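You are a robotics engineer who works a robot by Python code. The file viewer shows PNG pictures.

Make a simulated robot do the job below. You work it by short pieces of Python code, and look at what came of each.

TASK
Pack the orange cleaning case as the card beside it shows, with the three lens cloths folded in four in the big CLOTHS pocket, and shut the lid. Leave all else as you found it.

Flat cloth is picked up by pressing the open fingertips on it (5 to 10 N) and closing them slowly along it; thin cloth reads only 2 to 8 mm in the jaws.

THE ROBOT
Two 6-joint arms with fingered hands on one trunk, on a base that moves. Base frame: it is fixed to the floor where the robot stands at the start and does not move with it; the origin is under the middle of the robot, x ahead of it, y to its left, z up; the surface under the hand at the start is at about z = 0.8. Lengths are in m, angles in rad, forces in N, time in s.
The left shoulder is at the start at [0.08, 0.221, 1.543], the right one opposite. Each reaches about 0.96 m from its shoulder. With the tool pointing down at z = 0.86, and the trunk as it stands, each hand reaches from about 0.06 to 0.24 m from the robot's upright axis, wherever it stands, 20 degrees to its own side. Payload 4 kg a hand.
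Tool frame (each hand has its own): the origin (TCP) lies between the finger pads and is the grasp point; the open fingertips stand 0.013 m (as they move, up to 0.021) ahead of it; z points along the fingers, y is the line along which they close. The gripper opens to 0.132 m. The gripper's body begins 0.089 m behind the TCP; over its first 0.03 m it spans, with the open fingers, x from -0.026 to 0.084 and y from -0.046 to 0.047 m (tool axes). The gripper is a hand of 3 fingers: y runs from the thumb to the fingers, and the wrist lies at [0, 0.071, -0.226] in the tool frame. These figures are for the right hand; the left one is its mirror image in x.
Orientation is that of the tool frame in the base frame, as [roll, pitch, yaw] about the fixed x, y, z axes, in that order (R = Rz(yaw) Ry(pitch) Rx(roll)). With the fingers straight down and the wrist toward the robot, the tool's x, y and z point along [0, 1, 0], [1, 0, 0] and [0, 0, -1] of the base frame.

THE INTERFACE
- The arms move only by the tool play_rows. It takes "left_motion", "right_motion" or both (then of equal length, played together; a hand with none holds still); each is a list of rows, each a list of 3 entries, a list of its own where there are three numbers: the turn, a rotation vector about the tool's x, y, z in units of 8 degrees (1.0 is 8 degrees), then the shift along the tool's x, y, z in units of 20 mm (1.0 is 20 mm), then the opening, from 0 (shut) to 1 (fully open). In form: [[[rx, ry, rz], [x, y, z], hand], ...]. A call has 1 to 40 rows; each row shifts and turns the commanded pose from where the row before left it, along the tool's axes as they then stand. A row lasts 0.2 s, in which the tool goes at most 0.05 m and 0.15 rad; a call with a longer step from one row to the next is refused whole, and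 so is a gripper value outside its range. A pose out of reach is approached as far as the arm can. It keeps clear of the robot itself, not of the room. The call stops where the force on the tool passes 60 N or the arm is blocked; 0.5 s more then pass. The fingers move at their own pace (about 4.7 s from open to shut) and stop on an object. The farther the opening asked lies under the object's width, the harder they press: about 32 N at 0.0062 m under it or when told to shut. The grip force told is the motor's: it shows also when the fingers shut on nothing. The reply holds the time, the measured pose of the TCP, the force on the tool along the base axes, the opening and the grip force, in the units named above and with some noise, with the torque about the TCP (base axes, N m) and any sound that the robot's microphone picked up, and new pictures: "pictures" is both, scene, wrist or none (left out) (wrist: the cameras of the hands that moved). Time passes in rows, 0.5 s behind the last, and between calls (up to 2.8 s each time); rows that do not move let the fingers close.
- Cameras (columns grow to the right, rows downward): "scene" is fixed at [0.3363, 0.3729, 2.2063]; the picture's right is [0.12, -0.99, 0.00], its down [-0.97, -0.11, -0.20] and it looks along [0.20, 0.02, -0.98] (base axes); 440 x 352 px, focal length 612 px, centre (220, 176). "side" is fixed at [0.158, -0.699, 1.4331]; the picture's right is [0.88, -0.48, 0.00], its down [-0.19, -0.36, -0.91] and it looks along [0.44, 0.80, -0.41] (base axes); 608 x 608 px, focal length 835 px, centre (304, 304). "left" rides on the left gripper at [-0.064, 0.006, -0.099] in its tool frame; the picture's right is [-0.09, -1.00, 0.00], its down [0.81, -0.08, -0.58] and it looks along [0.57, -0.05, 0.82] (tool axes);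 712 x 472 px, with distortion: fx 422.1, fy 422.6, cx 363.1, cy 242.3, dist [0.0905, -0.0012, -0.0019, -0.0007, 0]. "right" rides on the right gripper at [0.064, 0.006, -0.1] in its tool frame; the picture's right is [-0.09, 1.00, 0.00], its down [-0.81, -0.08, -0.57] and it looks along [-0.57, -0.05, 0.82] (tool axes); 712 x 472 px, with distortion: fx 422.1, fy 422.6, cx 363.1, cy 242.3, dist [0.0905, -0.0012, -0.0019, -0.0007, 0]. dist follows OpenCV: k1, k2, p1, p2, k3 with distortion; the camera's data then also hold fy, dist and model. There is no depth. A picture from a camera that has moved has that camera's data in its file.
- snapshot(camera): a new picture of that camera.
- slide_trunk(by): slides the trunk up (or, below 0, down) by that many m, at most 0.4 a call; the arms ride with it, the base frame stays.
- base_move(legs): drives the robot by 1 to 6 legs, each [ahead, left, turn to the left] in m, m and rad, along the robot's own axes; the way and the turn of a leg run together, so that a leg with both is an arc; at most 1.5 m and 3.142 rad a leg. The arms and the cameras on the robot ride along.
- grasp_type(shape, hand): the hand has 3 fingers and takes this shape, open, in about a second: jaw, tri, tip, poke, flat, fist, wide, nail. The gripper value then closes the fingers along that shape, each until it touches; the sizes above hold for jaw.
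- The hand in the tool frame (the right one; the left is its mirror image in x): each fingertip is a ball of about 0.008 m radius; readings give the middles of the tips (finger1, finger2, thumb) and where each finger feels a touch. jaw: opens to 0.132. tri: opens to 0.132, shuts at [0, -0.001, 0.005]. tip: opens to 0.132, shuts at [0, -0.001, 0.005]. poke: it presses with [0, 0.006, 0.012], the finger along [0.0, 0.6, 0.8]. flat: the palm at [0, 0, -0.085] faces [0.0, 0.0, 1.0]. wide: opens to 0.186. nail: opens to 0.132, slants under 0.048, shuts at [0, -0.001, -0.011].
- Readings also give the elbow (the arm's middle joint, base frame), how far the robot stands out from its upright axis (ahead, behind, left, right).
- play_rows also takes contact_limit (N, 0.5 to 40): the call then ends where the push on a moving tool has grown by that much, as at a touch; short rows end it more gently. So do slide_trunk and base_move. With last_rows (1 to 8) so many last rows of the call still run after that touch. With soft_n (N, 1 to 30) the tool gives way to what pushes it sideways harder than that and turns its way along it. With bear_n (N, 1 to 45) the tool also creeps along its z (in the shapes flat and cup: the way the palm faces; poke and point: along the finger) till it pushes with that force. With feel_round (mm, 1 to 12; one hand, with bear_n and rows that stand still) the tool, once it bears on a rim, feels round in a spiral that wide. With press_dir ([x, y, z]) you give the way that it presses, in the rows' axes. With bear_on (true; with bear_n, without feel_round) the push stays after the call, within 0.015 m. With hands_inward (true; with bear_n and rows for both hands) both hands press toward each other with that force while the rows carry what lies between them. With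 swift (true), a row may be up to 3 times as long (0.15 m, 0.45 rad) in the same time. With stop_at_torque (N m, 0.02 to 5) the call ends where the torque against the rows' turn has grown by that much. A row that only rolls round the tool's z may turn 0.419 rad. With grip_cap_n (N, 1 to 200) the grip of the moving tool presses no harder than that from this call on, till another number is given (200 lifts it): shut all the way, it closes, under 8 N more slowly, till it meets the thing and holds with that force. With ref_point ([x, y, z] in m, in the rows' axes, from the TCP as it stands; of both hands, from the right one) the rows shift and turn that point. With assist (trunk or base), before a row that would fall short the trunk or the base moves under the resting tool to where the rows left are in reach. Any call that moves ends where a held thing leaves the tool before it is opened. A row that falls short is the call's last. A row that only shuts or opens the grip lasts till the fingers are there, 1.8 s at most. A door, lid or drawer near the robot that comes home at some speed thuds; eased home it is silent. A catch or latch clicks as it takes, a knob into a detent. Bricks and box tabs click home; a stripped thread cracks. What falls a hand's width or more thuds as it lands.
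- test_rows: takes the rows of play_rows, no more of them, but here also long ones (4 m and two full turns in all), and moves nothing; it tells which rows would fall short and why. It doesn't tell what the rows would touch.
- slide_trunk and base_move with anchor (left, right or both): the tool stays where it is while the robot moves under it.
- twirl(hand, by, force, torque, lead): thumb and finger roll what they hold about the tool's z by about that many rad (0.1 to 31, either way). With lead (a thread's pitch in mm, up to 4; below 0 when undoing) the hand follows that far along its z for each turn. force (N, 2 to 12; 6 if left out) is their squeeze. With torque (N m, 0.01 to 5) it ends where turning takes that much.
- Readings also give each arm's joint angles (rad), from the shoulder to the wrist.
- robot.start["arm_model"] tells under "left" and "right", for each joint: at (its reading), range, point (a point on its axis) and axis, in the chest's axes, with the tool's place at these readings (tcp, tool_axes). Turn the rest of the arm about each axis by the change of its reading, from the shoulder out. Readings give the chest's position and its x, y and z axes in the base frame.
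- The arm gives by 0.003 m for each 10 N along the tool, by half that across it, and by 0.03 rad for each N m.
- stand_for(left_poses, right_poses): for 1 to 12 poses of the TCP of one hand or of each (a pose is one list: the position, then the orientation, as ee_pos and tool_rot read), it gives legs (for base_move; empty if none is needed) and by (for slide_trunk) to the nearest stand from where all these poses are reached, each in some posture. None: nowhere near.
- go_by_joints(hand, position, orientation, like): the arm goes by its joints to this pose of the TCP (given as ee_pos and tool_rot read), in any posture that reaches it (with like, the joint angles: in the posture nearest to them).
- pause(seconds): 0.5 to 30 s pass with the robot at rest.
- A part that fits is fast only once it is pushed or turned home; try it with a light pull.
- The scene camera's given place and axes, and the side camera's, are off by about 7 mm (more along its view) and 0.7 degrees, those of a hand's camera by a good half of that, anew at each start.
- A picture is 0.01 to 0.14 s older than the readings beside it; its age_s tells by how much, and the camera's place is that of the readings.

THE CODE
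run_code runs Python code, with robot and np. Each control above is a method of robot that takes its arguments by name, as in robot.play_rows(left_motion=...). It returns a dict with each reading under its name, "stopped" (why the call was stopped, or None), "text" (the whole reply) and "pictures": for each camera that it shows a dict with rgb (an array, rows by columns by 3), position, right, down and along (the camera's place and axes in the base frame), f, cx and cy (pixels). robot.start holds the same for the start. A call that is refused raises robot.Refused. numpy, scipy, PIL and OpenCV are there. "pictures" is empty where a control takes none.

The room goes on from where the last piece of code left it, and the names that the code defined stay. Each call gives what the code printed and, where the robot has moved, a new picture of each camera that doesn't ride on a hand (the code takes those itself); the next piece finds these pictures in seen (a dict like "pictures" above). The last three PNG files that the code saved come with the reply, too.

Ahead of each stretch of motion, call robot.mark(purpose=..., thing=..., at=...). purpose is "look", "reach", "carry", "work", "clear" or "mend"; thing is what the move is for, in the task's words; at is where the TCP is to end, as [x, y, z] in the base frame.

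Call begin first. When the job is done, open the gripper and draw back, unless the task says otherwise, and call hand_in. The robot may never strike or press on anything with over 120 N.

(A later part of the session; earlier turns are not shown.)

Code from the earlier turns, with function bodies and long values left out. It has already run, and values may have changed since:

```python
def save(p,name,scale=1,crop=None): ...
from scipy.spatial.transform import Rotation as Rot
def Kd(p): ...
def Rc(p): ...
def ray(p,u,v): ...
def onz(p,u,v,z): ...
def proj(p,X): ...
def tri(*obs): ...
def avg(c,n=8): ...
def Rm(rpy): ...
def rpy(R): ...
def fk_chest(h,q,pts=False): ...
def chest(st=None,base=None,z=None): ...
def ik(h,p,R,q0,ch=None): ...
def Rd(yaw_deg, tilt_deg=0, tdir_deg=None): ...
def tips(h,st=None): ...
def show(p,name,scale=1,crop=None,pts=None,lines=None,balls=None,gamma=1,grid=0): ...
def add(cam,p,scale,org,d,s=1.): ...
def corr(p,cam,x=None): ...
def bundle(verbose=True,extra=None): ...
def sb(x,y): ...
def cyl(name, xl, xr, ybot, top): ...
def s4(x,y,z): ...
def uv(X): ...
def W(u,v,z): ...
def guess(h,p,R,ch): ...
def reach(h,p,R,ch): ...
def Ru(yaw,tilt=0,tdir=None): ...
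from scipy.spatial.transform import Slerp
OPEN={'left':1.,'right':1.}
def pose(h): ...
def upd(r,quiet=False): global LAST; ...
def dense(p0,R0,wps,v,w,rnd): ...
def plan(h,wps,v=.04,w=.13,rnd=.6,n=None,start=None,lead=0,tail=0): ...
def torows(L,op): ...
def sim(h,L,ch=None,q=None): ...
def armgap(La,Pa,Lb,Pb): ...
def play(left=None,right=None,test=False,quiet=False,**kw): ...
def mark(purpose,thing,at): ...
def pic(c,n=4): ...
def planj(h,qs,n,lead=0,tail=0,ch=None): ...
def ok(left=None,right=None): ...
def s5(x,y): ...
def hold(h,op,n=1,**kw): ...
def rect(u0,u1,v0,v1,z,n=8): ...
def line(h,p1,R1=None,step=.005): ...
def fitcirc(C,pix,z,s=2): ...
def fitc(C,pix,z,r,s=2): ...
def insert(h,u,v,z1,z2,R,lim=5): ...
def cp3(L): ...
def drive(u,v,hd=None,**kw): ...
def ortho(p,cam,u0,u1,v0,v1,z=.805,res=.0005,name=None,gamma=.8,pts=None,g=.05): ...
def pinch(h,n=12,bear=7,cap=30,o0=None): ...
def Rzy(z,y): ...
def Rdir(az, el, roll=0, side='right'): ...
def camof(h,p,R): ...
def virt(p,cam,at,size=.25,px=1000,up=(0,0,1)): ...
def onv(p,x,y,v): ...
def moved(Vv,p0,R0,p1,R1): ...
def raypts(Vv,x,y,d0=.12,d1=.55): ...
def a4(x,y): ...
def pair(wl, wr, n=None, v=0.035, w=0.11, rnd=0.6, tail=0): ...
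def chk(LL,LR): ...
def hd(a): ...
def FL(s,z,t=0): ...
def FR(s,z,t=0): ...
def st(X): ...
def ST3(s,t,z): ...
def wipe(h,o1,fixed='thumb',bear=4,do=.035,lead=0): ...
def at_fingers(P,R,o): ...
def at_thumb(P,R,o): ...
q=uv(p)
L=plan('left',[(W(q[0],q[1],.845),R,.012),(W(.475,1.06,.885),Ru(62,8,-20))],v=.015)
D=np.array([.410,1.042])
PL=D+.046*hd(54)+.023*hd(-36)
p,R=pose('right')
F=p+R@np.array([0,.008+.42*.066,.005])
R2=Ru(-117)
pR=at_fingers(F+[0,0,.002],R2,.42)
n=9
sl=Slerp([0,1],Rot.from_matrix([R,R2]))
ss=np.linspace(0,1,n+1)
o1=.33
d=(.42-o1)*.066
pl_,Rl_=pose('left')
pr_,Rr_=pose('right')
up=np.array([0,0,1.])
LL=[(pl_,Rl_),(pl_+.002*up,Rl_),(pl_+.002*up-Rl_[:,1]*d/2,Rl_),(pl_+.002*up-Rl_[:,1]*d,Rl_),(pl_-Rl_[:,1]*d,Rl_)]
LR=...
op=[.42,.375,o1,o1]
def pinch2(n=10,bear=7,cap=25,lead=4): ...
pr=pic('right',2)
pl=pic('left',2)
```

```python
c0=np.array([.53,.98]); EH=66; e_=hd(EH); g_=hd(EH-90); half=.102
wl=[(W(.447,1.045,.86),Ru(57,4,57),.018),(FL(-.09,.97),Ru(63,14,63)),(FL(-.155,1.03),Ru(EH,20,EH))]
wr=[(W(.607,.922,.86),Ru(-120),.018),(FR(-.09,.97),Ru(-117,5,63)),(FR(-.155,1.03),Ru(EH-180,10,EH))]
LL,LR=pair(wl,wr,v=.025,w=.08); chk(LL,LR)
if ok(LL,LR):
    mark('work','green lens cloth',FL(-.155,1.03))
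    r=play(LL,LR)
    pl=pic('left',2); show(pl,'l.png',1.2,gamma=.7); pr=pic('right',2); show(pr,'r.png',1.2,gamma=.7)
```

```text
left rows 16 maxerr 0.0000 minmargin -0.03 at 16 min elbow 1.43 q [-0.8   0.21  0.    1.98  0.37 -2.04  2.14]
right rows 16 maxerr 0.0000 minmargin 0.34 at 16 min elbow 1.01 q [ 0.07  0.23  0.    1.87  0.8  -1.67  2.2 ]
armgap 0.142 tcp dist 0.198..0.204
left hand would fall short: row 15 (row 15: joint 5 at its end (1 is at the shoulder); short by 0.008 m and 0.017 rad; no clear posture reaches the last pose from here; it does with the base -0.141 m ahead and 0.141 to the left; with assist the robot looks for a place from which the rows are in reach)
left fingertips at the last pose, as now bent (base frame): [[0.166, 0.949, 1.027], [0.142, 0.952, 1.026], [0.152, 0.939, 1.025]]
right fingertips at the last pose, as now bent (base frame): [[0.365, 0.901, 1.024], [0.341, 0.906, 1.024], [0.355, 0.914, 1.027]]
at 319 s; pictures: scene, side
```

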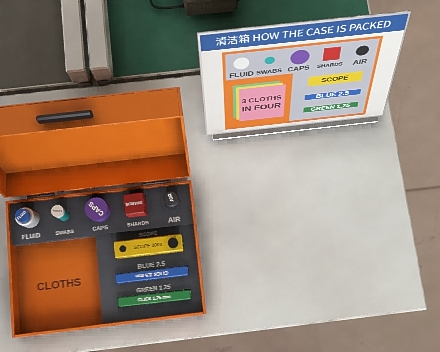

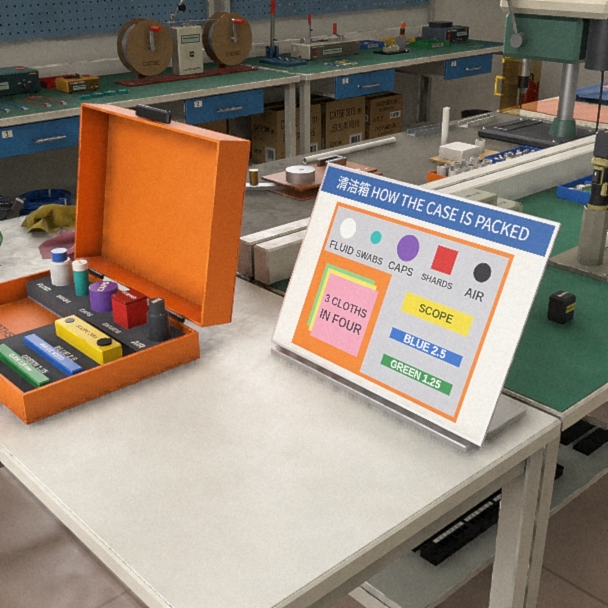

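```python
for EH_ in (66,75,85):
  for cu in (.53,.56):
    for dz in (0,.05):
        c=(chest()[0]+[0,0,dz],chest()[1]); ee=hd(EH_); gg=hd(EH_-90); out=[]
        for s,z in ((-.15,1.03),(.11,.86)):
            P=W(*(np.array([cu,.98])+s*ee-.102*gg),z); Q=W(*(np.array([cu,.98])+s*ee+.102*gg),z)
            out.append([round(float(reach('left',P,Ru(EH_,t,EH_),c)[1]),2) for t in (-20,-10,0,10,20)]+['R',round(float(reach('right',Q,Ru(EH_-180),c)[1]),2)])
        print(EH_,cu,dz,out)
```

```text
66 0.53 0 [[0.17, 0.13, 0.07, 0.02, -0.04, 'R', 0.26], [-0.05, 0.0, 0.06, 0.13, 0.2, 'R', 0.19]]
66 0.53 0.05 [[0.24, 0.22, 0.18, 0.14, 0.1, 'R', 0.37], [0.05, 0.11, 0.18, 0.26, 0.33, 'R', -1.0]]
66 0.56 0 [[0.16, 0.12, 0.06, 0.01, -0.03, 'R', 0.29], [-0.02, 0.03, 0.08, 0.14, 0.21, 'R', -1.0]]
66 0.56 0.05 [[0.22, 0.2, 0.17, 0.13, 0.1, 'R', 0.4], [0.09, 0.14, 0.2, 0.28, 0.35, 'R', -1.0]]
75 0.53 0 [[0.33, 0.26, 0.18, 0.11, 0.04, 'R', 0.22], [0.04, 0.1, 0.15, 0.2, 0.25, 'R', -0.04]]
75 0.53 0.05 [[0.4, 0.35, 0.29, 0.23, 0.17, 'R', 0.32], [0.13, 0.2, 0.27, 0.33, 0.39, 'R', -1.0]]
75 0.56 0 [[0.31, 0.25, 0.18, 0.11, 0.05, 'R', 0.26], [0.07, 0.12, 0.17, 0.22, 0.26, 'R', -1.0]]
75 0.56 0.05 [[0.38, 0.34, 0.29, 0.23, 0.17, 'R', 0.36], [0.16, 0.22, 0.28, 0.34, 0.4, 'R', -1.0]]
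85 0.53 0 [[0.49, 0.39, 0.29, 0.2, 0.12, 'R', 0.18], [0.18, 0.23, 0.27, 0.31, 0.33, 'R', -1.0]]
85 0.53 0.05 [[0.57, 0.5, 0.41, 0.32, 0.24, 'R', 0.28], [0.26, 0.33, 0.38, 0.43, 0.46, 'R', -1.0]]
85 0.56 0 [[0.47, 0.39, 0.3, 0.21, 0.14, 'R', 0.22], [0.2, 0.24, 0.28, 0.31, 0.33, 'R', -1.0]]
85 0.56 0.05 [[0.56, 0.49, 0.41, 0.33, 0.26, 'R', 0.32], [0.28, 0.34, 0.39, 0.44, 0.47, 'R', -1.0]]
at 319 s; pictures: none, as the robot has not moved
```

```python
c0=np.array([.525,.975]); EH=70; e_=hd(EH); g_=hd(EH-90); half=.102
wl=[(W(.447,1.045,.86),Ru(58,4,58),.018),(FL(-.085,.965),Ru(67,-4,67)),(FL(-.15,1.03),Ru(EH,-10,EH))]
wr=[(W(.61,.925,.86),Ru(-119),.018),(FR(-.085,.965),Ru(-113)),(FR(-.15,1.03),Ru(EH-180))]
LL,LR=pair(wl,wr,v=.025,w=.08); chk(LL,LR)
if ok(LL,LR):
    mark('work','green lens cloth',FL(-.15,1.03))
    r=play(LL,LR)
    pl=pic('left',2); show(pl,'l.png',1.2,gamma=.7); pr=pic('right',2); show(pr,'r.png',1.2,gamma=.7)
```

```text
left rows 16 maxerr 0.0000 minmargin 0.10 at 6 min elbow 1.43 q [-0.53  0.12  0.    2.02  0.89 -1.81  2.12]
right rows 16 maxerr 0.0000 minmargin 0.23 at 16 min elbow 1.01 q [-0.01  0.32  0.    1.79  0.66 -1.77  2.19]
armgap 0.163 tcp dist 0.198..0.204
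t 323.5 stopped: None
  left xyz [0.1596 0.9335 1.0271] uv [0.3777 0.8685 1.0271] yaw 69.9 z [-0.019 -0.171 -0.985] F [0.4, 0.3, -0.3] w 0.0061 g 24.8
  right xyz [0.3621 0.9121 1.0272] uv [0.5692 0.7994 1.0272] yaw -109.9 z [-0. -0. -1.] F [-0.2, 0.3, -0.5] w 0.0062 g 24.9
  | left joints allow a turn about the tool's z of: [0.349, -0.873]
  | right joints allow a turn about the tool's z of: [0.873, -0.349]
at 324 s; pictures: scene, side, l.png, r.png
```

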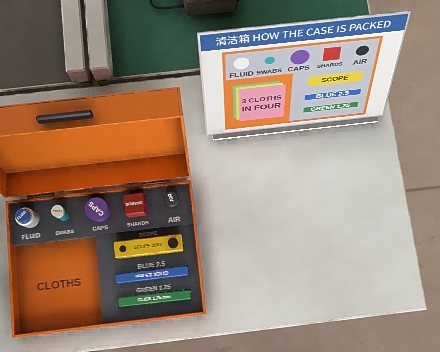

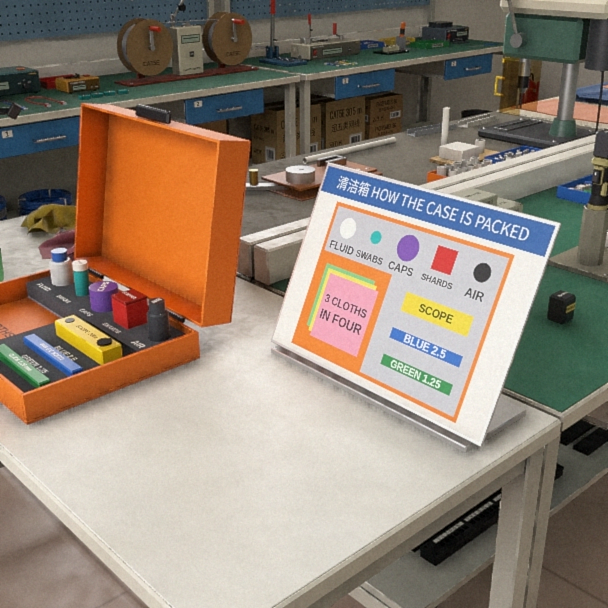

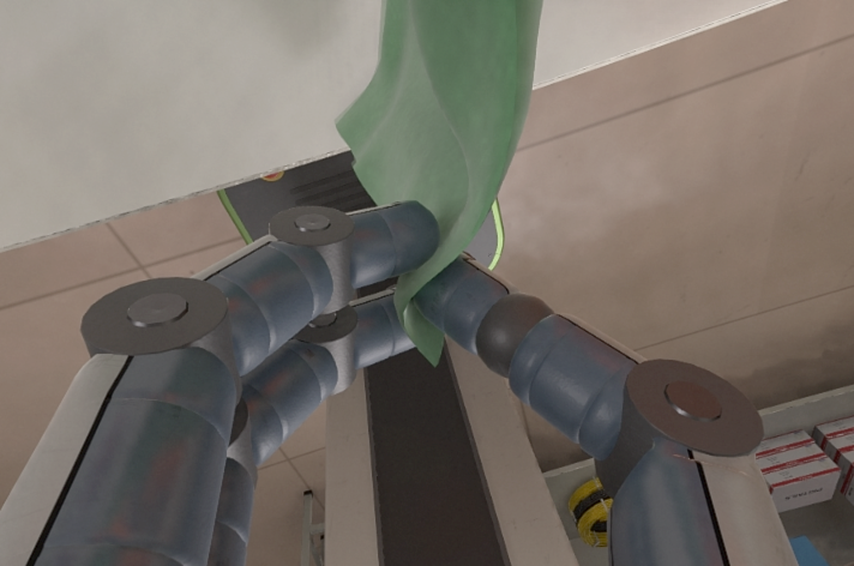

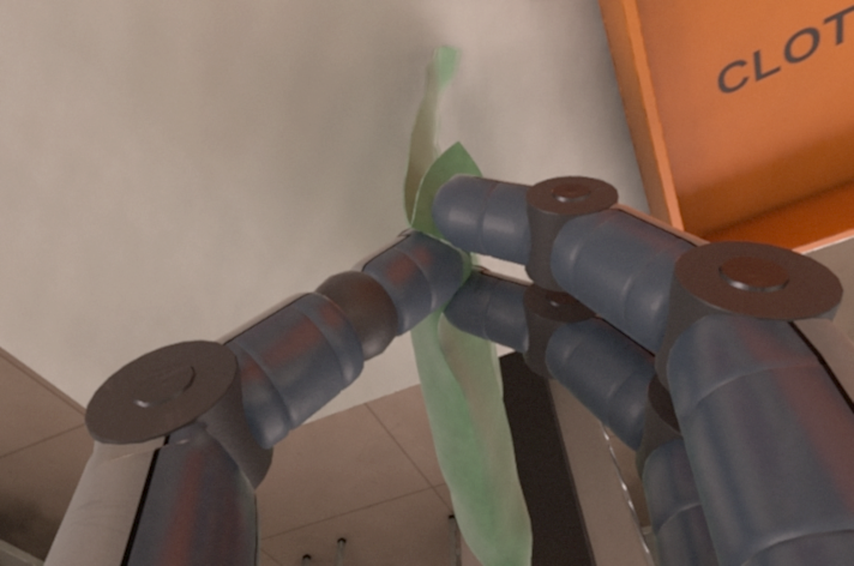

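```python
pl=pic('left',3); pr=pic('right',3); ps=pic('side',4)
Cr=corr(pr,'right'); Cl=corr(pl,'left'); Cs=corr(ps,'side')
show(ps,'s.png',8,crop=(0,200,60,310),grid=10); show(pr,'r.png',5,crop=(310,10,430,180),gamma=.7,grid=20); show(pl,'l.png',3,crop=(250,0,480,220),gamma=.7,grid=50)
for z in (.81,.83,.85): print(z,st(onz(Cr,378,41,z)),proj(Cs,onz(Cr,378,41,z)).round(),st(onz(Cl,280,103,z)))
```

```text
0.81 [-0.158  0.103  0.81 ] [[  3. 287.]] [-0.133 -0.137  0.81 ]
0.83 [-0.157  0.107  0.83 ] [[  4. 277.]] [-0.133 -0.13   0.83 ]
0.85 [-0.157  0.111  0.85 ] [[  4. 267.]] [-0.132 -0.124  0.85 ]
at 325 s; pictures: s.png, r.png, l.png
```

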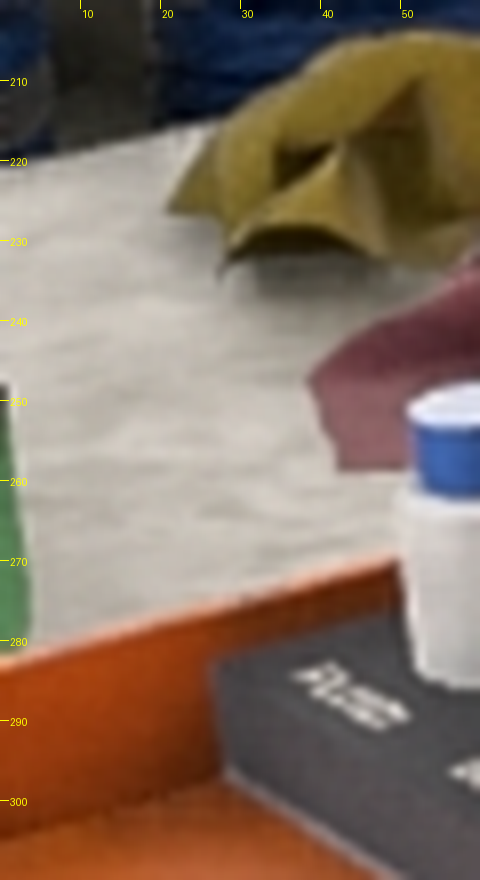

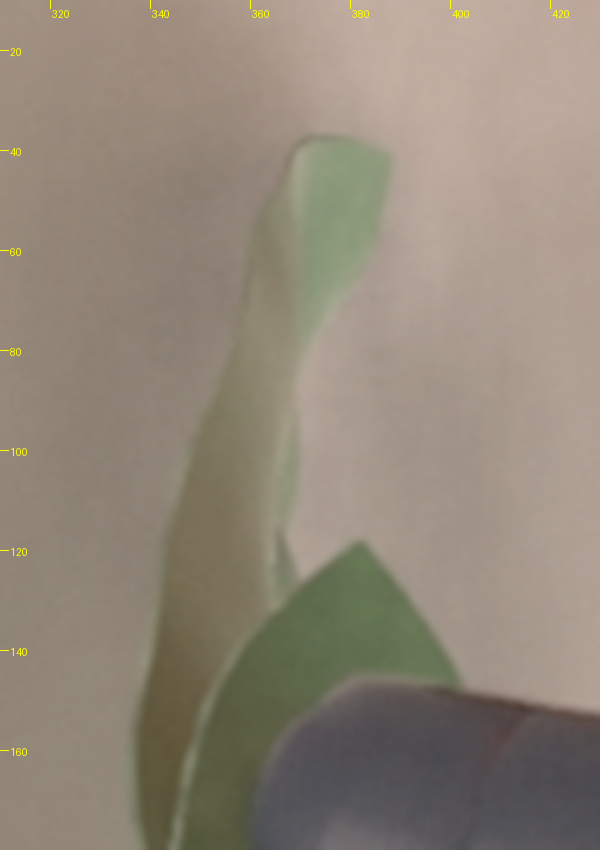

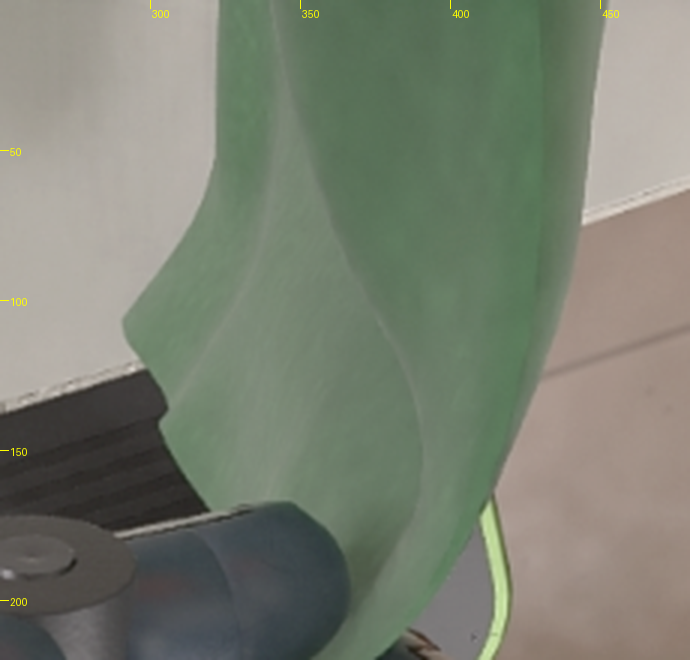

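```python
wl=[(FL(-.055,.985),Ru(EH,-6,EH)),(FL(.03,.915),Ru(EH,3,EH)),(FL(.112,.85),Ru(EH,10,EH))]
wr=[(FR(-.055,.985),Ru(EH-180,2,EH)),(FR(.03,.915),Ru(EH-180,8,EH)),(FR(.112,.85),Ru(EH-180,14,EH))]
LL,LR=pair(wl,wr,v=.018,w=.08); chk(LL,LR)
if ok(LL,LR):
    mark('work','green lens cloth',FL(.112,.85))
    r=play(LL,LR)
    pl=pic('left',2); show(pl,'l.png',1.3,gamma=.6); pr=pic('right',2); show(pr,'r.png',1.3,gamma=.7)
```

```text
left rows 21 maxerr 0.0000 minmargin 0.09 at 10 min elbow 1.64 q [-0.06  0.05  0.    1.64  0.52 -1.82  1.37]
right rows 21 maxerr 0.0000 minmargin 0.24 at 0 min elbow 0.67 q [-0.36  0.64  0.    0.67  0.95 -0.85  1.8 ]
armgap 0.163 tcp dist 0.204..0.204
t 330.4 stopped: None
  left xyz [0.1864 1.1944 0.8496] uv [0.4659 1.1155 0.8496] yaw 70.0 z [ 0.016  0.171 -0.985] F [0.1, 0.4, -0.2] w 0.006 g 25.3
  right xyz [0.3915 1.1733 0.8501] uv [0.6601 1.046  0.8501] yaw -109.7 z [ 0.03  0.24 -0.97] F [0.0, -0.3, -0.7] w 0.0061 g 24.8
  | left joints allow a turn about the tool's z of: [0.349, -1.571]
  | right joints allow a turn about the tool's z of: [0.698, -0.349]
at 330 s; pictures: scene, side, l.png, r.png
```

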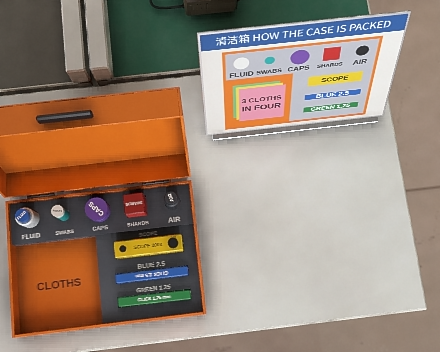

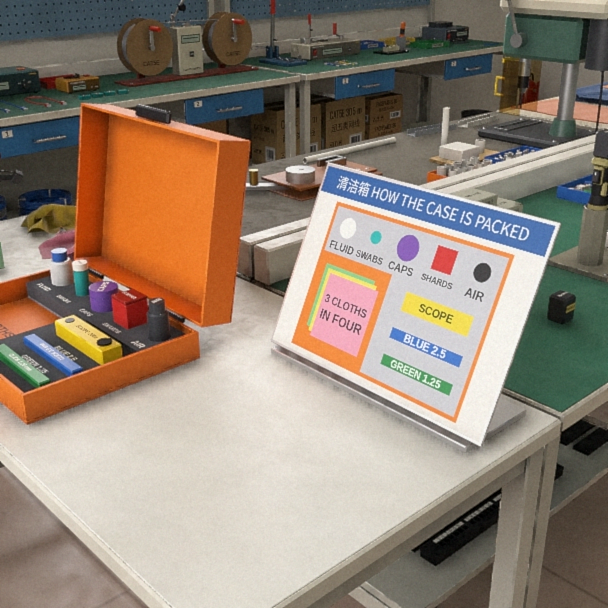

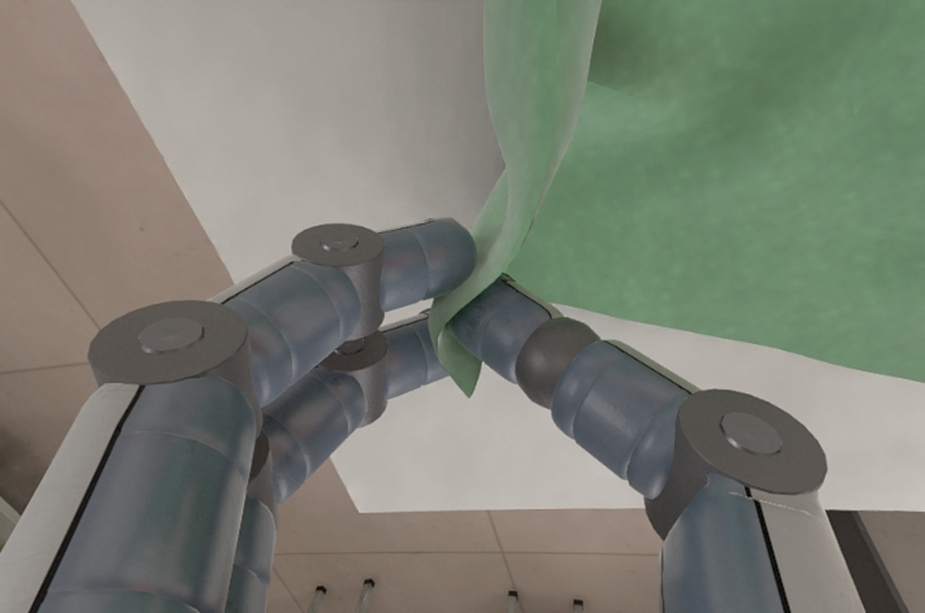

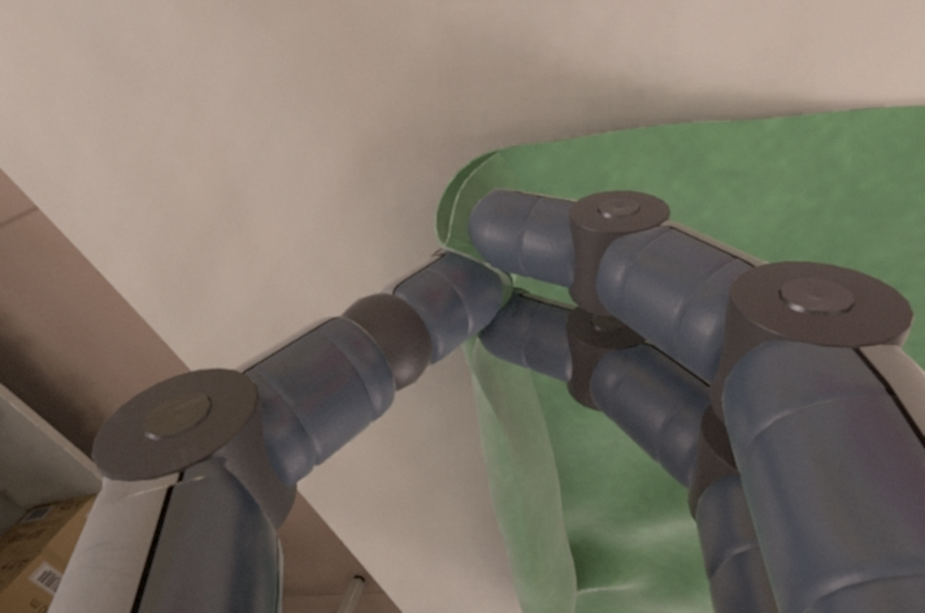

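```python
ps=pic('side',4); Cs=corr(ps,'side'); show(ps,'s.png',8,crop=(0,230,60,300),grid=10)
Cr=corr(pr,'right'); Cl=corr(pl,'left')
print([st(onz(Cr,x,y,.804)) for x,y in ((450,104),(600,88),(710,81))],[st(onz(Cl,x,y,.804)) for x,y in ((430,234),(580,265),(710,293))])
wl=[(FL(.07,.85),Ru(EH,4,EH)),(FL(.018,.838),Ru(EH,-2,EH))]
wr=[(FR(.07,.85),Ru(EH-180,8,EH)),(FR(.018,.838),Ru(EH-180,0,EH))]
LL,LR=pair(wl,wr,v=.012,w=.08); chk(LL,LR)
if ok(LL,LR):
    mark('work','green lens cloth',FL(0,.83))
    r=play(LL,LR)
    pl=pic('left',2); show(pl,'l.png',1.3,gamma=.6); pr=pic('right',2); show(pr,'r.png',1.3,gamma=.7)
```

```text
[array([0.096, 0.117, 0.804]), array([0.054, 0.12 , 0.804]), array([0.029, 0.12 , 0.804])] [array([ 0.088, -0.129,  0.804]), array([ 0.029, -0.131,  0.804]), array([-0.016, -0.133,  0.804])]
left rows 11 maxerr 0.0000 minmargin 0.18 at 0 min elbow 1.61 q [-0.17  0.02  0.    1.61  0.73 -1.73  1.47]
right rows 11 maxerr 0.0000 minmargin 0.64 at 0 min elbow 0.68 q [-0.3   0.5   0.    0.95  0.62 -1.07  2.03]
armgap 0.204 tcp dist 0.204..0.206
t 333.1 stopped: None
  left xyz [0.178  1.1005 0.8374] uv [0.4354 1.0263 0.8374] yaw 70.1 z [-0.001 -0.039 -0.999] F [0.5, 0.7, -0.3] w 0.006 g 25.5
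  right xyz [0.3798 1.078  0.8387] uv [0.626  0.9563 0.8387] yaw -110.3 z [-0.007  0.    -1.   ] F [0.6, 0.2, -1.5] w 0.0061 g 24.8
  | left joints allow a turn about the tool's z of: [0.524, -1.396]
  | right joints allow a turn about the tool's z of: [0.698, -0.873]
at 334 s; pictures: scene, side, s.png, l.png, r.png
```

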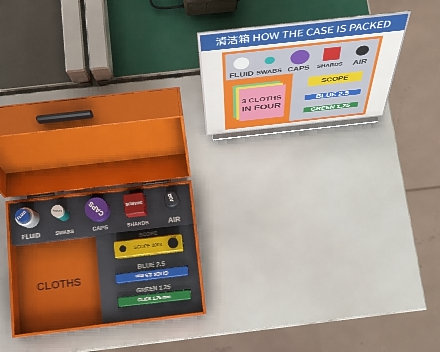

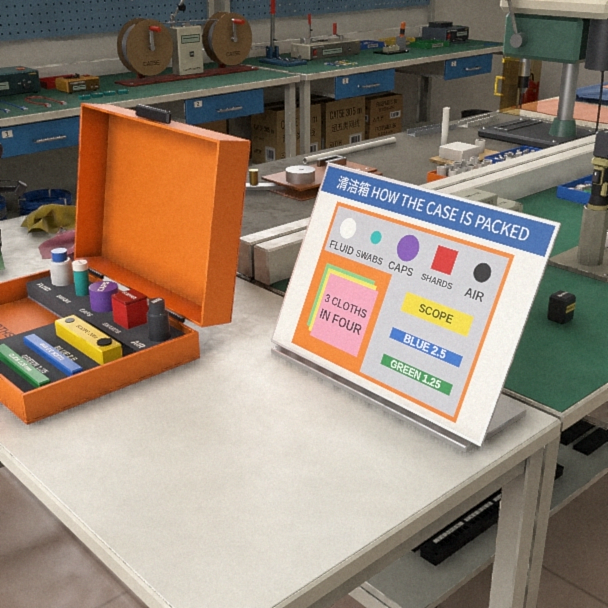

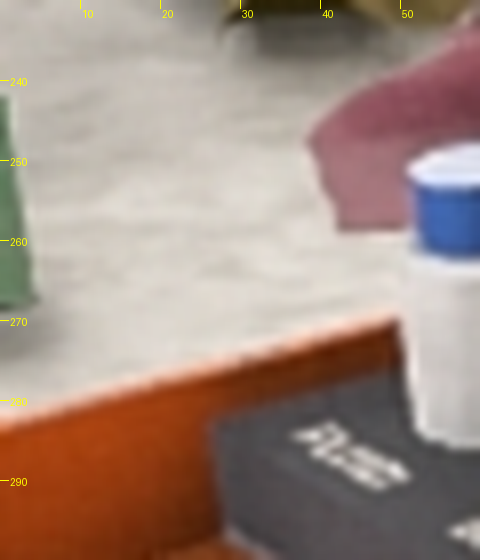

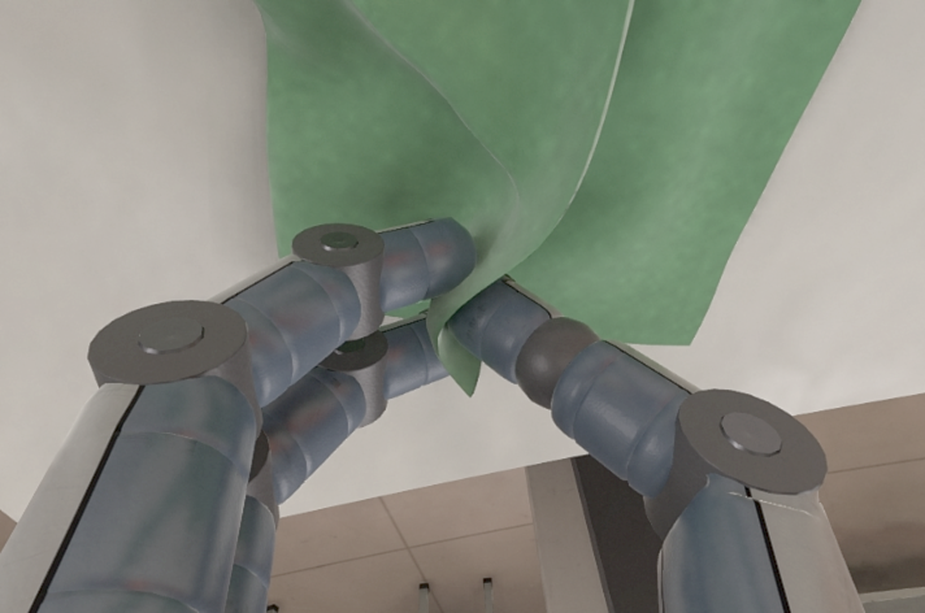

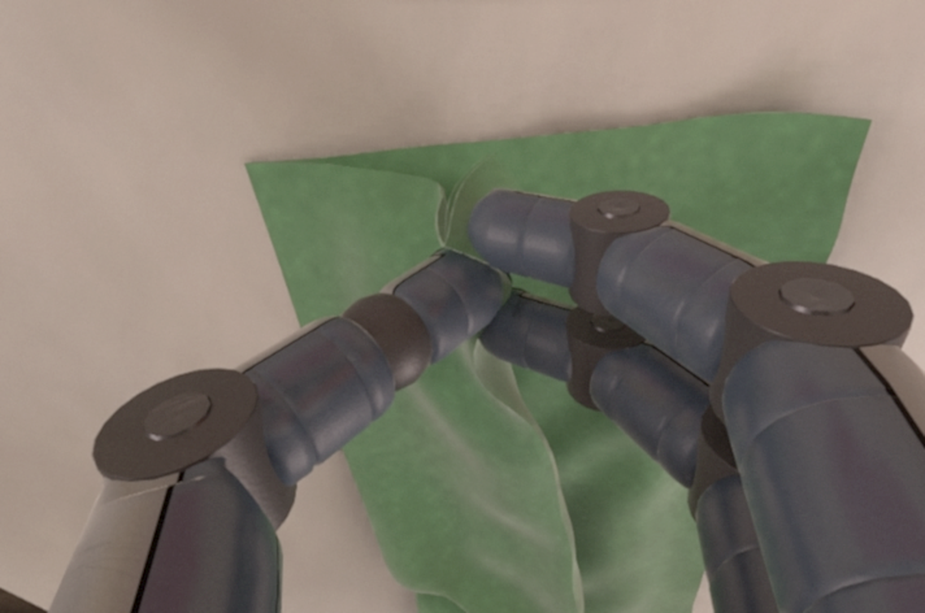

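```python
Cr=corr(pr,'right'); Cl=corr(pl,'left')
print('hands',st(pose('left')[0]),st(pose('right')[0]))
print('R corner',st(onz(Cr,871/1.3,120/1.3,.803)),'fold',st(onz(Cr,246/1.3,163/1.3,.81)),st(onz(Cr,300/1.3,320/1.3,.81)),st(onz(Cr,400/1.3,585/1.3,.81)))
print('L corner',st(onz(Cl,691/1.3,345/1.3,.803)),st(onz(Cl,858/1.3,2/1.3,.803)),'fold',st(onz(Cl,278/1.3,255/1.3,.81)),st(onz(Cl,266/1.3,60/1.3,.81)))
print('side',st(onz(Cs,4.5,268,.803)))
show(pr,'r.png',4,crop=(170,80,420,280),gamma=.7,grid=50)
```

```text
hands [ 0.018 -0.102  0.837] [0.017 0.101 0.839]
R corner [-0.074  0.112  0.803] fold [0.069 0.121 0.81 ] [0.07  0.076 0.81 ] [ 0.068 -0.066  0.81 ]
L corner [-0.059 -0.135  0.803] [-0.062 -0.043  0.803] fold [ 0.064 -0.108  0.81 ] [ 0.061 -0.063  0.81 ]
side [-0.031  0.114  0.803]
at 334 s; pictures: r.png
```

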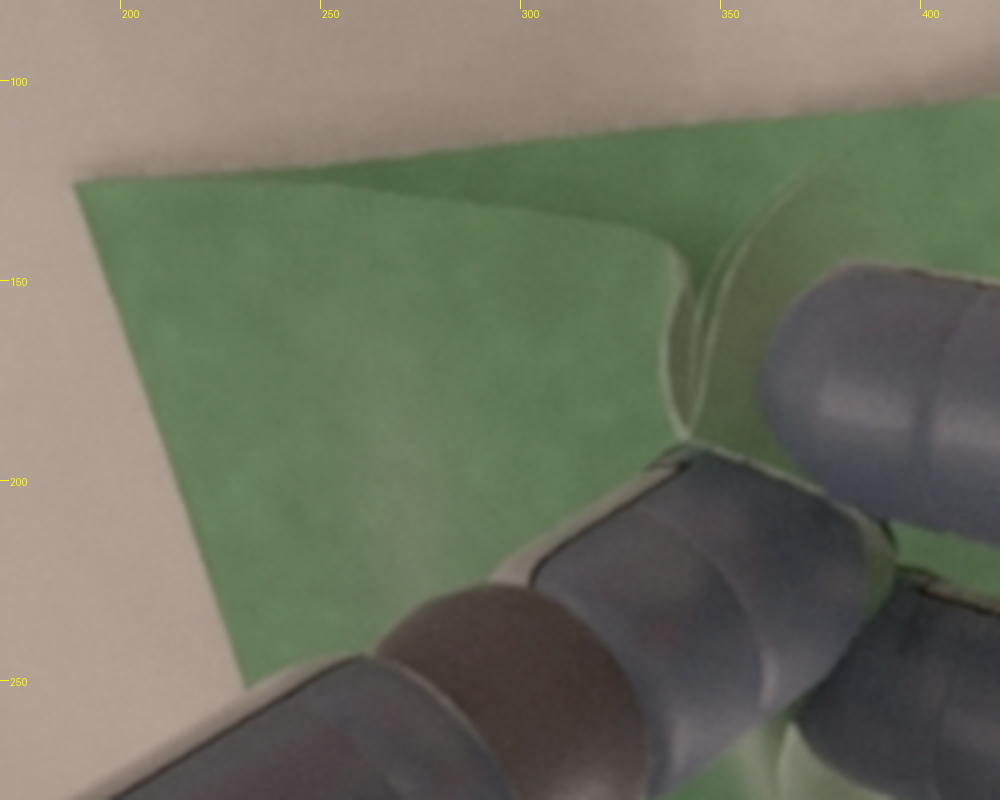

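```python
wl=[(ST3(.012,-.110,.829),Ru(EH-4))]; wr=[(ST3(-.02,.092,.829),Ru(EH-184))]
LL,LR=pair(wl,wr,v=.008,w=.08); chk(LL,LR)
if ok(LL,LR):
    r=play(LL,LR)
    pl=pic('left',2); show(pl,'l.png',1.3,gamma=.6); pr=pic('right',2); show(pr,'r.png',1.3,gamma=.7)
```

```text
left rows 8 maxerr 0.0000 minmargin 0.27 at 8 min elbow 1.60 q [-0.21  0.01  0.    1.6   0.69 -1.74  1.43]
right rows 8 maxerr 0.0000 minmargin 0.92 at 0 min elbow 0.95 q [-0.26  0.38  0.    1.1   0.6  -1.08  2.08]
armgap 0.203 tcp dist 0.203..0.205
t 335.9 stopped: None
  left xyz [0.1697 1.0962 0.8296] uv [0.4263 1.0241 0.8296] yaw 66.2 z [-0.002  0.004 -1.   ] F [1.4, 0.2, -0.4] w 0.006 g 25.0
  right xyz [0.3664 1.0421 0.8286] uv [0.6044 0.9246 0.8286] yaw -113.9 z [-0.001 -0.004 -1.   ] F [0.4, -0.3, -0.7] w 0.0061 g 24.5
  | left joints allow a turn about the tool's z of: [0.349, -1.396]
  | right joints allow a turn about the tool's z of: [0.698, -1.396]
at 337 s; pictures: scene, side, l.png, r.png
```

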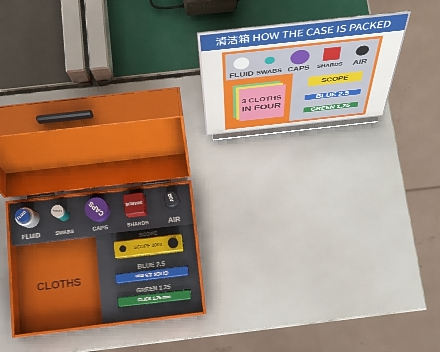

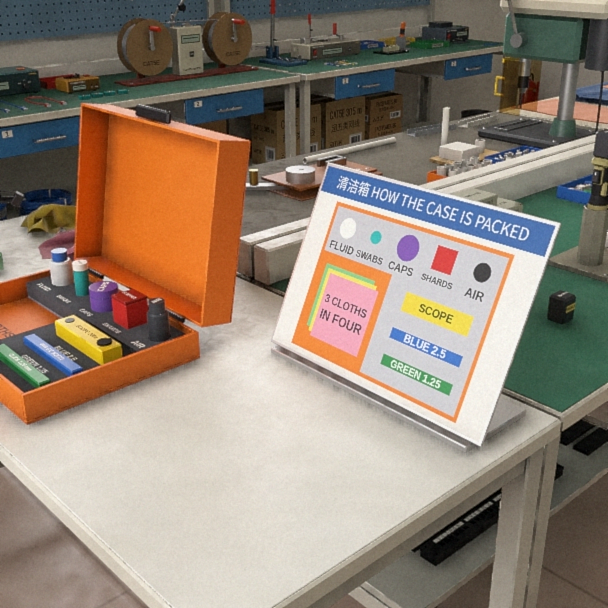

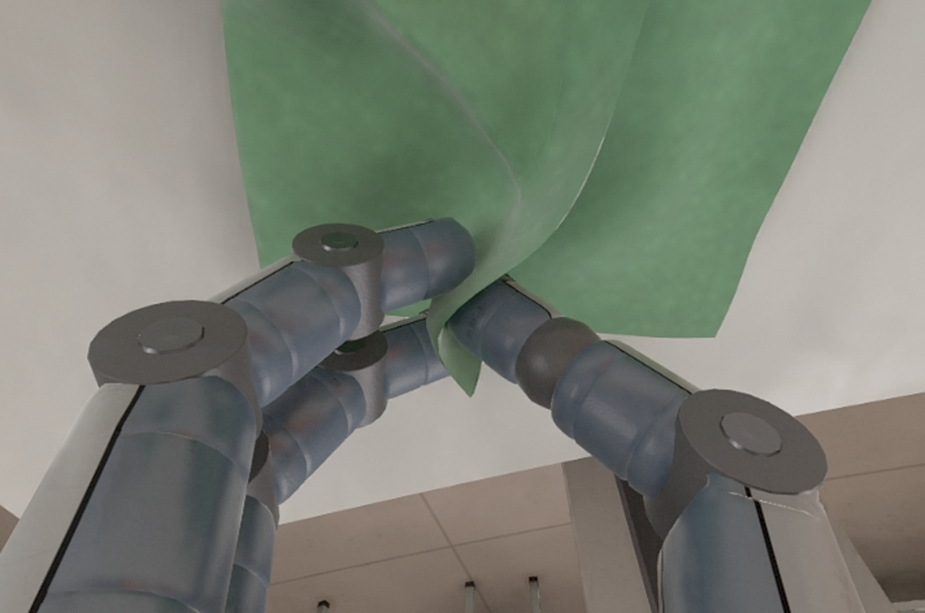

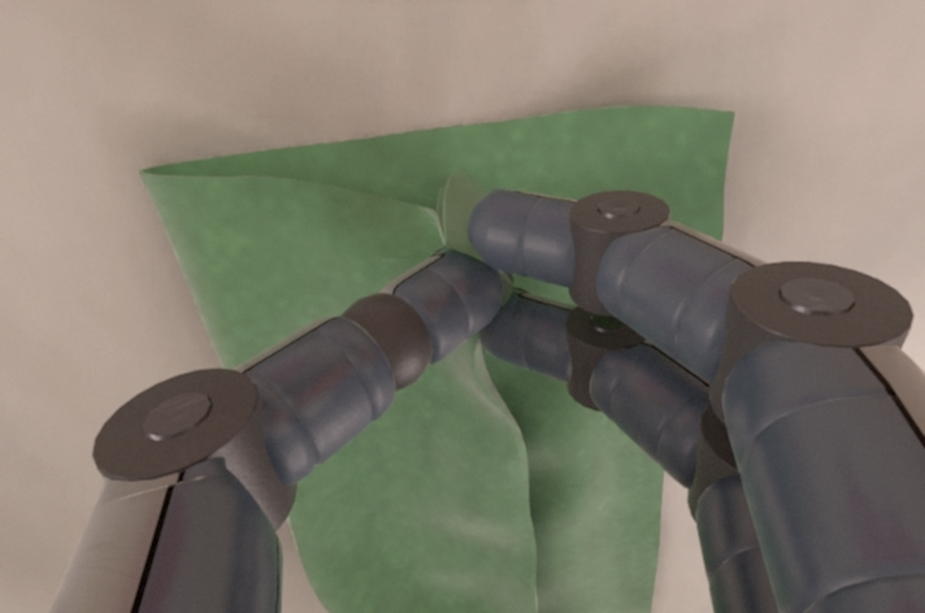

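```python
Cr=corr(pr,'right'); Cl=corr(pl,'left')
print('hands',st(pose('left')[0]),st(pose('right')[0]))
print('R corner',st(onz(Cr,735/1.3,112/1.3,.803)),'fold',st(onz(Cr,140/1.3,172/1.3,.807)),st(onz(Cr,222/1.3,362/1.3,.807)),st(onz(Cr,325/1.3,605/1.3,.807)))
print('L corner',st(onz(Cl,716/1.3,337/1.3,.803)),st(onz(Cl,868/1.3,2/1.3,.803)),'fold',st(onz(Cl,260/1.3,265/1.3,.807)),st(onz(Cl,222/1.3,5/1.3,.807)))
```

```text
hands [ 0.012 -0.11   0.83 ] [-0.02   0.092  0.829]
R corner [-0.078  0.108  0.803] fold [0.05  0.119 0.807] [0.056 0.065 0.807] [ 0.07  -0.065  0.807]
L corner [-0.06  -0.137  0.803] [-0.064 -0.055  0.803] fold [ 0.064 -0.115  0.807] [ 0.059 -0.058  0.807]
at 337 s; pictures: none, as the robot has not moved
```

```python
pl_,Rl_=pose('left'); pr_,Rr_=pose('right'); E3=W(*hd(EH-4),0)
op=np.linspace(0,.45,12)[1:]
LL=[(pl_,Rl_)]+[(pl_-E3*(o*.066+.003*o/.45),Rl_) for o in op]; LR=[(pr_,Rr_)]+[(pr_-E3*(o*.066+.008*o/.45),Rr_) for o in op]
mark('clear','green lens cloth',LL[-1][0]+[0,0,.08])
r=play((LL,op),(LR,op))
pl=pic('left',2); show(pl,'l.png',1.3,gamma=.6); pr=pic('right',2); show(pr,'r.png',1.3,gamma=.7)
```

```text
t 339.2 stopped: None
  left xyz [0.1642 1.0639 0.8289] uv [0.4132 0.994  0.8289] yaw 66.2 z [-0.002  0.006 -1.   ] F [0.5, 0.5, -0.4] w 0.058 g 0.1
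  right xyz [0.3602 1.0058 0.8282] uv [0.5897 0.8908 0.8282] yaw -114.0 z [-0.003 -0.005 -1.   ] F [-0.1, -0.5, -0.8] w 0.0587 g 0.1
  | left joints allow a turn about the tool's z of: [0.524, -1.396]
  | right joints allow a turn about the tool's z of: [0.698, -2.094]
at 339 s; pictures: scene, side, l.png, r.png
```

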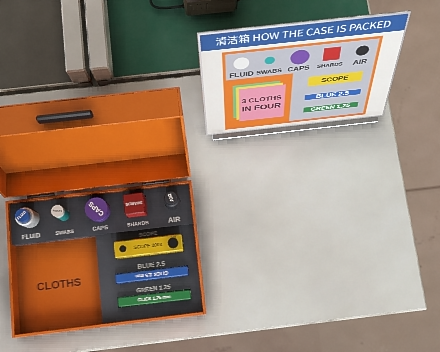

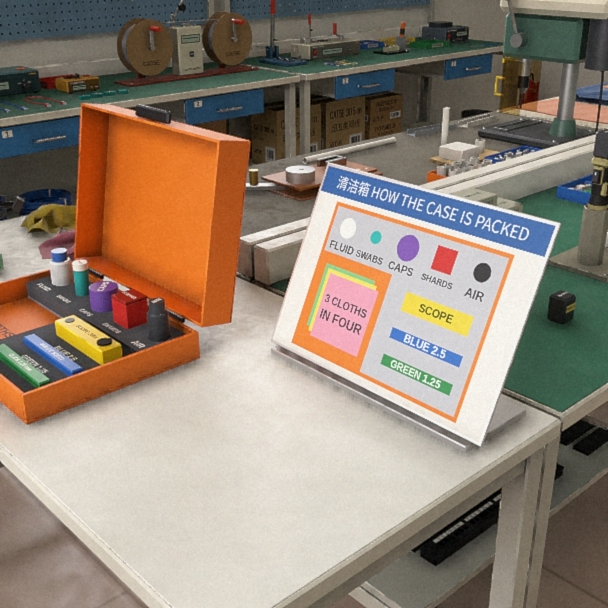

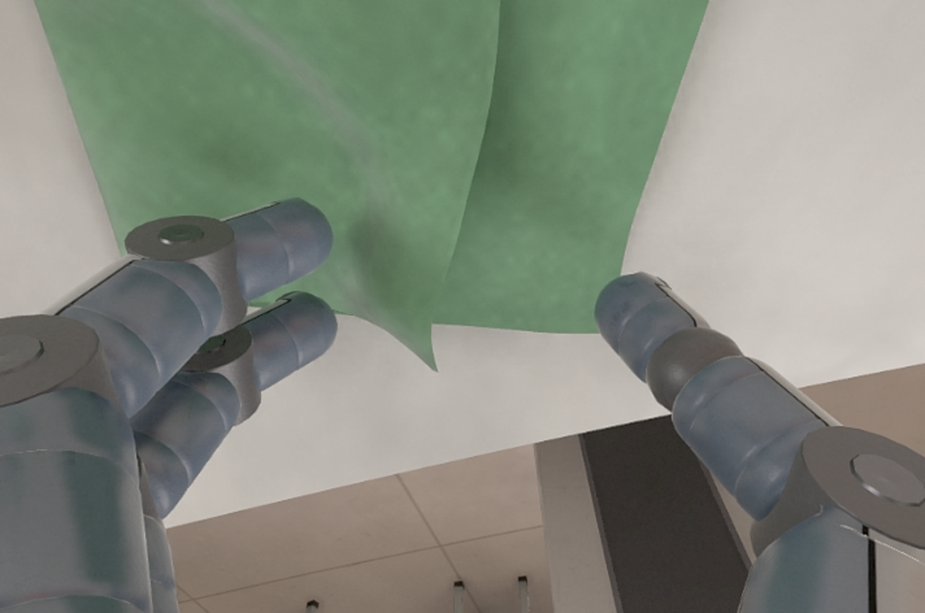

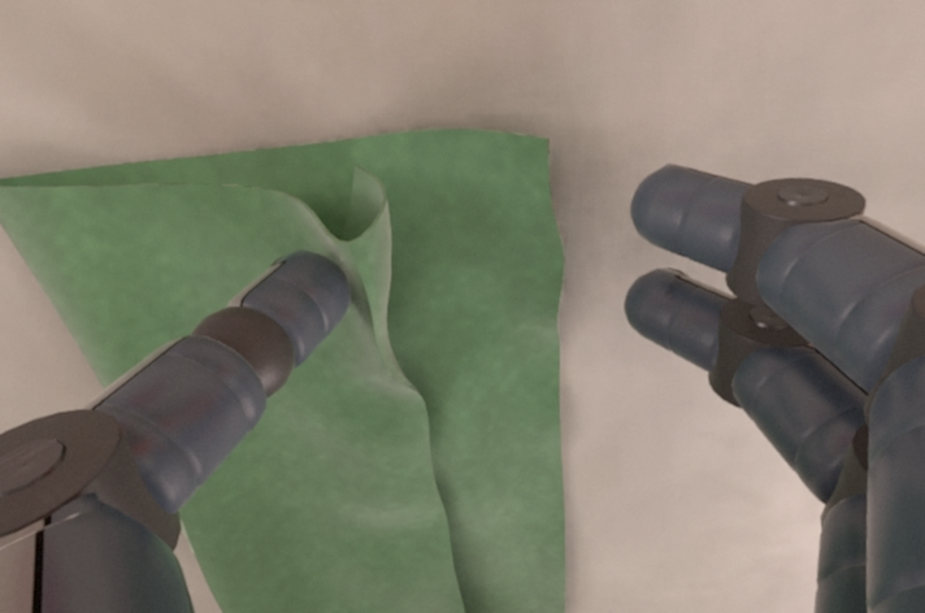

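```python
pl=pic('left',4); pr=pic('right',4); Cr=corr(pr,'right'); Cl=corr(pl,'left')
for z in (.806,.815,.825):
    print(z,'L top edge',[st(onz(Cl,x/1.3,y/1.3,z))[:2] for x,y in ((437,371),(445,290),(480,150),(499,5))])
    print(z,'R top edge',[st(onz(Cr,x/1.3,y/1.3,z))[:2] for x,y in ((357,167),(390,210),(425,400),(463,605))])
print('lower',st(onz(Cr,549/1.3,139/1.3,.803)),st(onz(Cr,565/1.3,600/1.3,.803)),st(onz(Cl,612/1.3,333/1.3,.803)),st(onz(Cl,708/1.3,3/1.3,.803)))
print('fold',st(onz(Cl,125/1.3,255/1.3,.807)),st(onz(Cl,35/1.3,3/1.3,.807)),st(onz(Cr,0,190/1.3,.807)),st(onz(Cr,220/1.3,605/1.3,.807)))
show(pr,'r.png',4,crop=(150,80,450,350),gamma=.7,grid=50); show(pl,'l.png',3,crop=(80,0,500,320),gamma=.55,grid=50)
```

```text
0.806 L top edge [array([-0.013, -0.151]), array([-0.016, -0.123]), array([-0.023, -0.085]), array([-0.026, -0.058])]
0.806 R top edge [array([-0.033,  0.11 ]), array([-0.037,  0.099]), array([-0.032,  0.038]), array([-0.022, -0.08 ])]
0.815 L top edge [array([-0.014, -0.143]), array([-0.016, -0.117]), array([-0.023, -0.082]), array([-0.025, -0.057])]
0.815 R top edge [array([-0.035,  0.113]), array([-0.039,  0.103]), array([-0.034,  0.046]), array([-0.025, -0.062])]
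0.825 L top edge [array([-0.014, -0.134]), array([-0.016, -0.11 ]), array([-0.023, -0.079]), array([-0.025, -0.055])]
0.825 R top edge [array([-0.038,  0.117]), array([-0.042,  0.107]), array([-0.037,  0.056]), array([-0.029, -0.043])]
lower [-0.076  0.108  0.803] [-0.064 -0.089  0.803] [-0.063 -0.138  0.803] [-0.066 -0.057  0.803]
fold [ 0.062 -0.115  0.807] [ 0.059 -0.062  0.807] [0.043 0.117 0.807] [ 0.073 -0.057  0.807]
at 339 s; pictures: r.png, l.png
```

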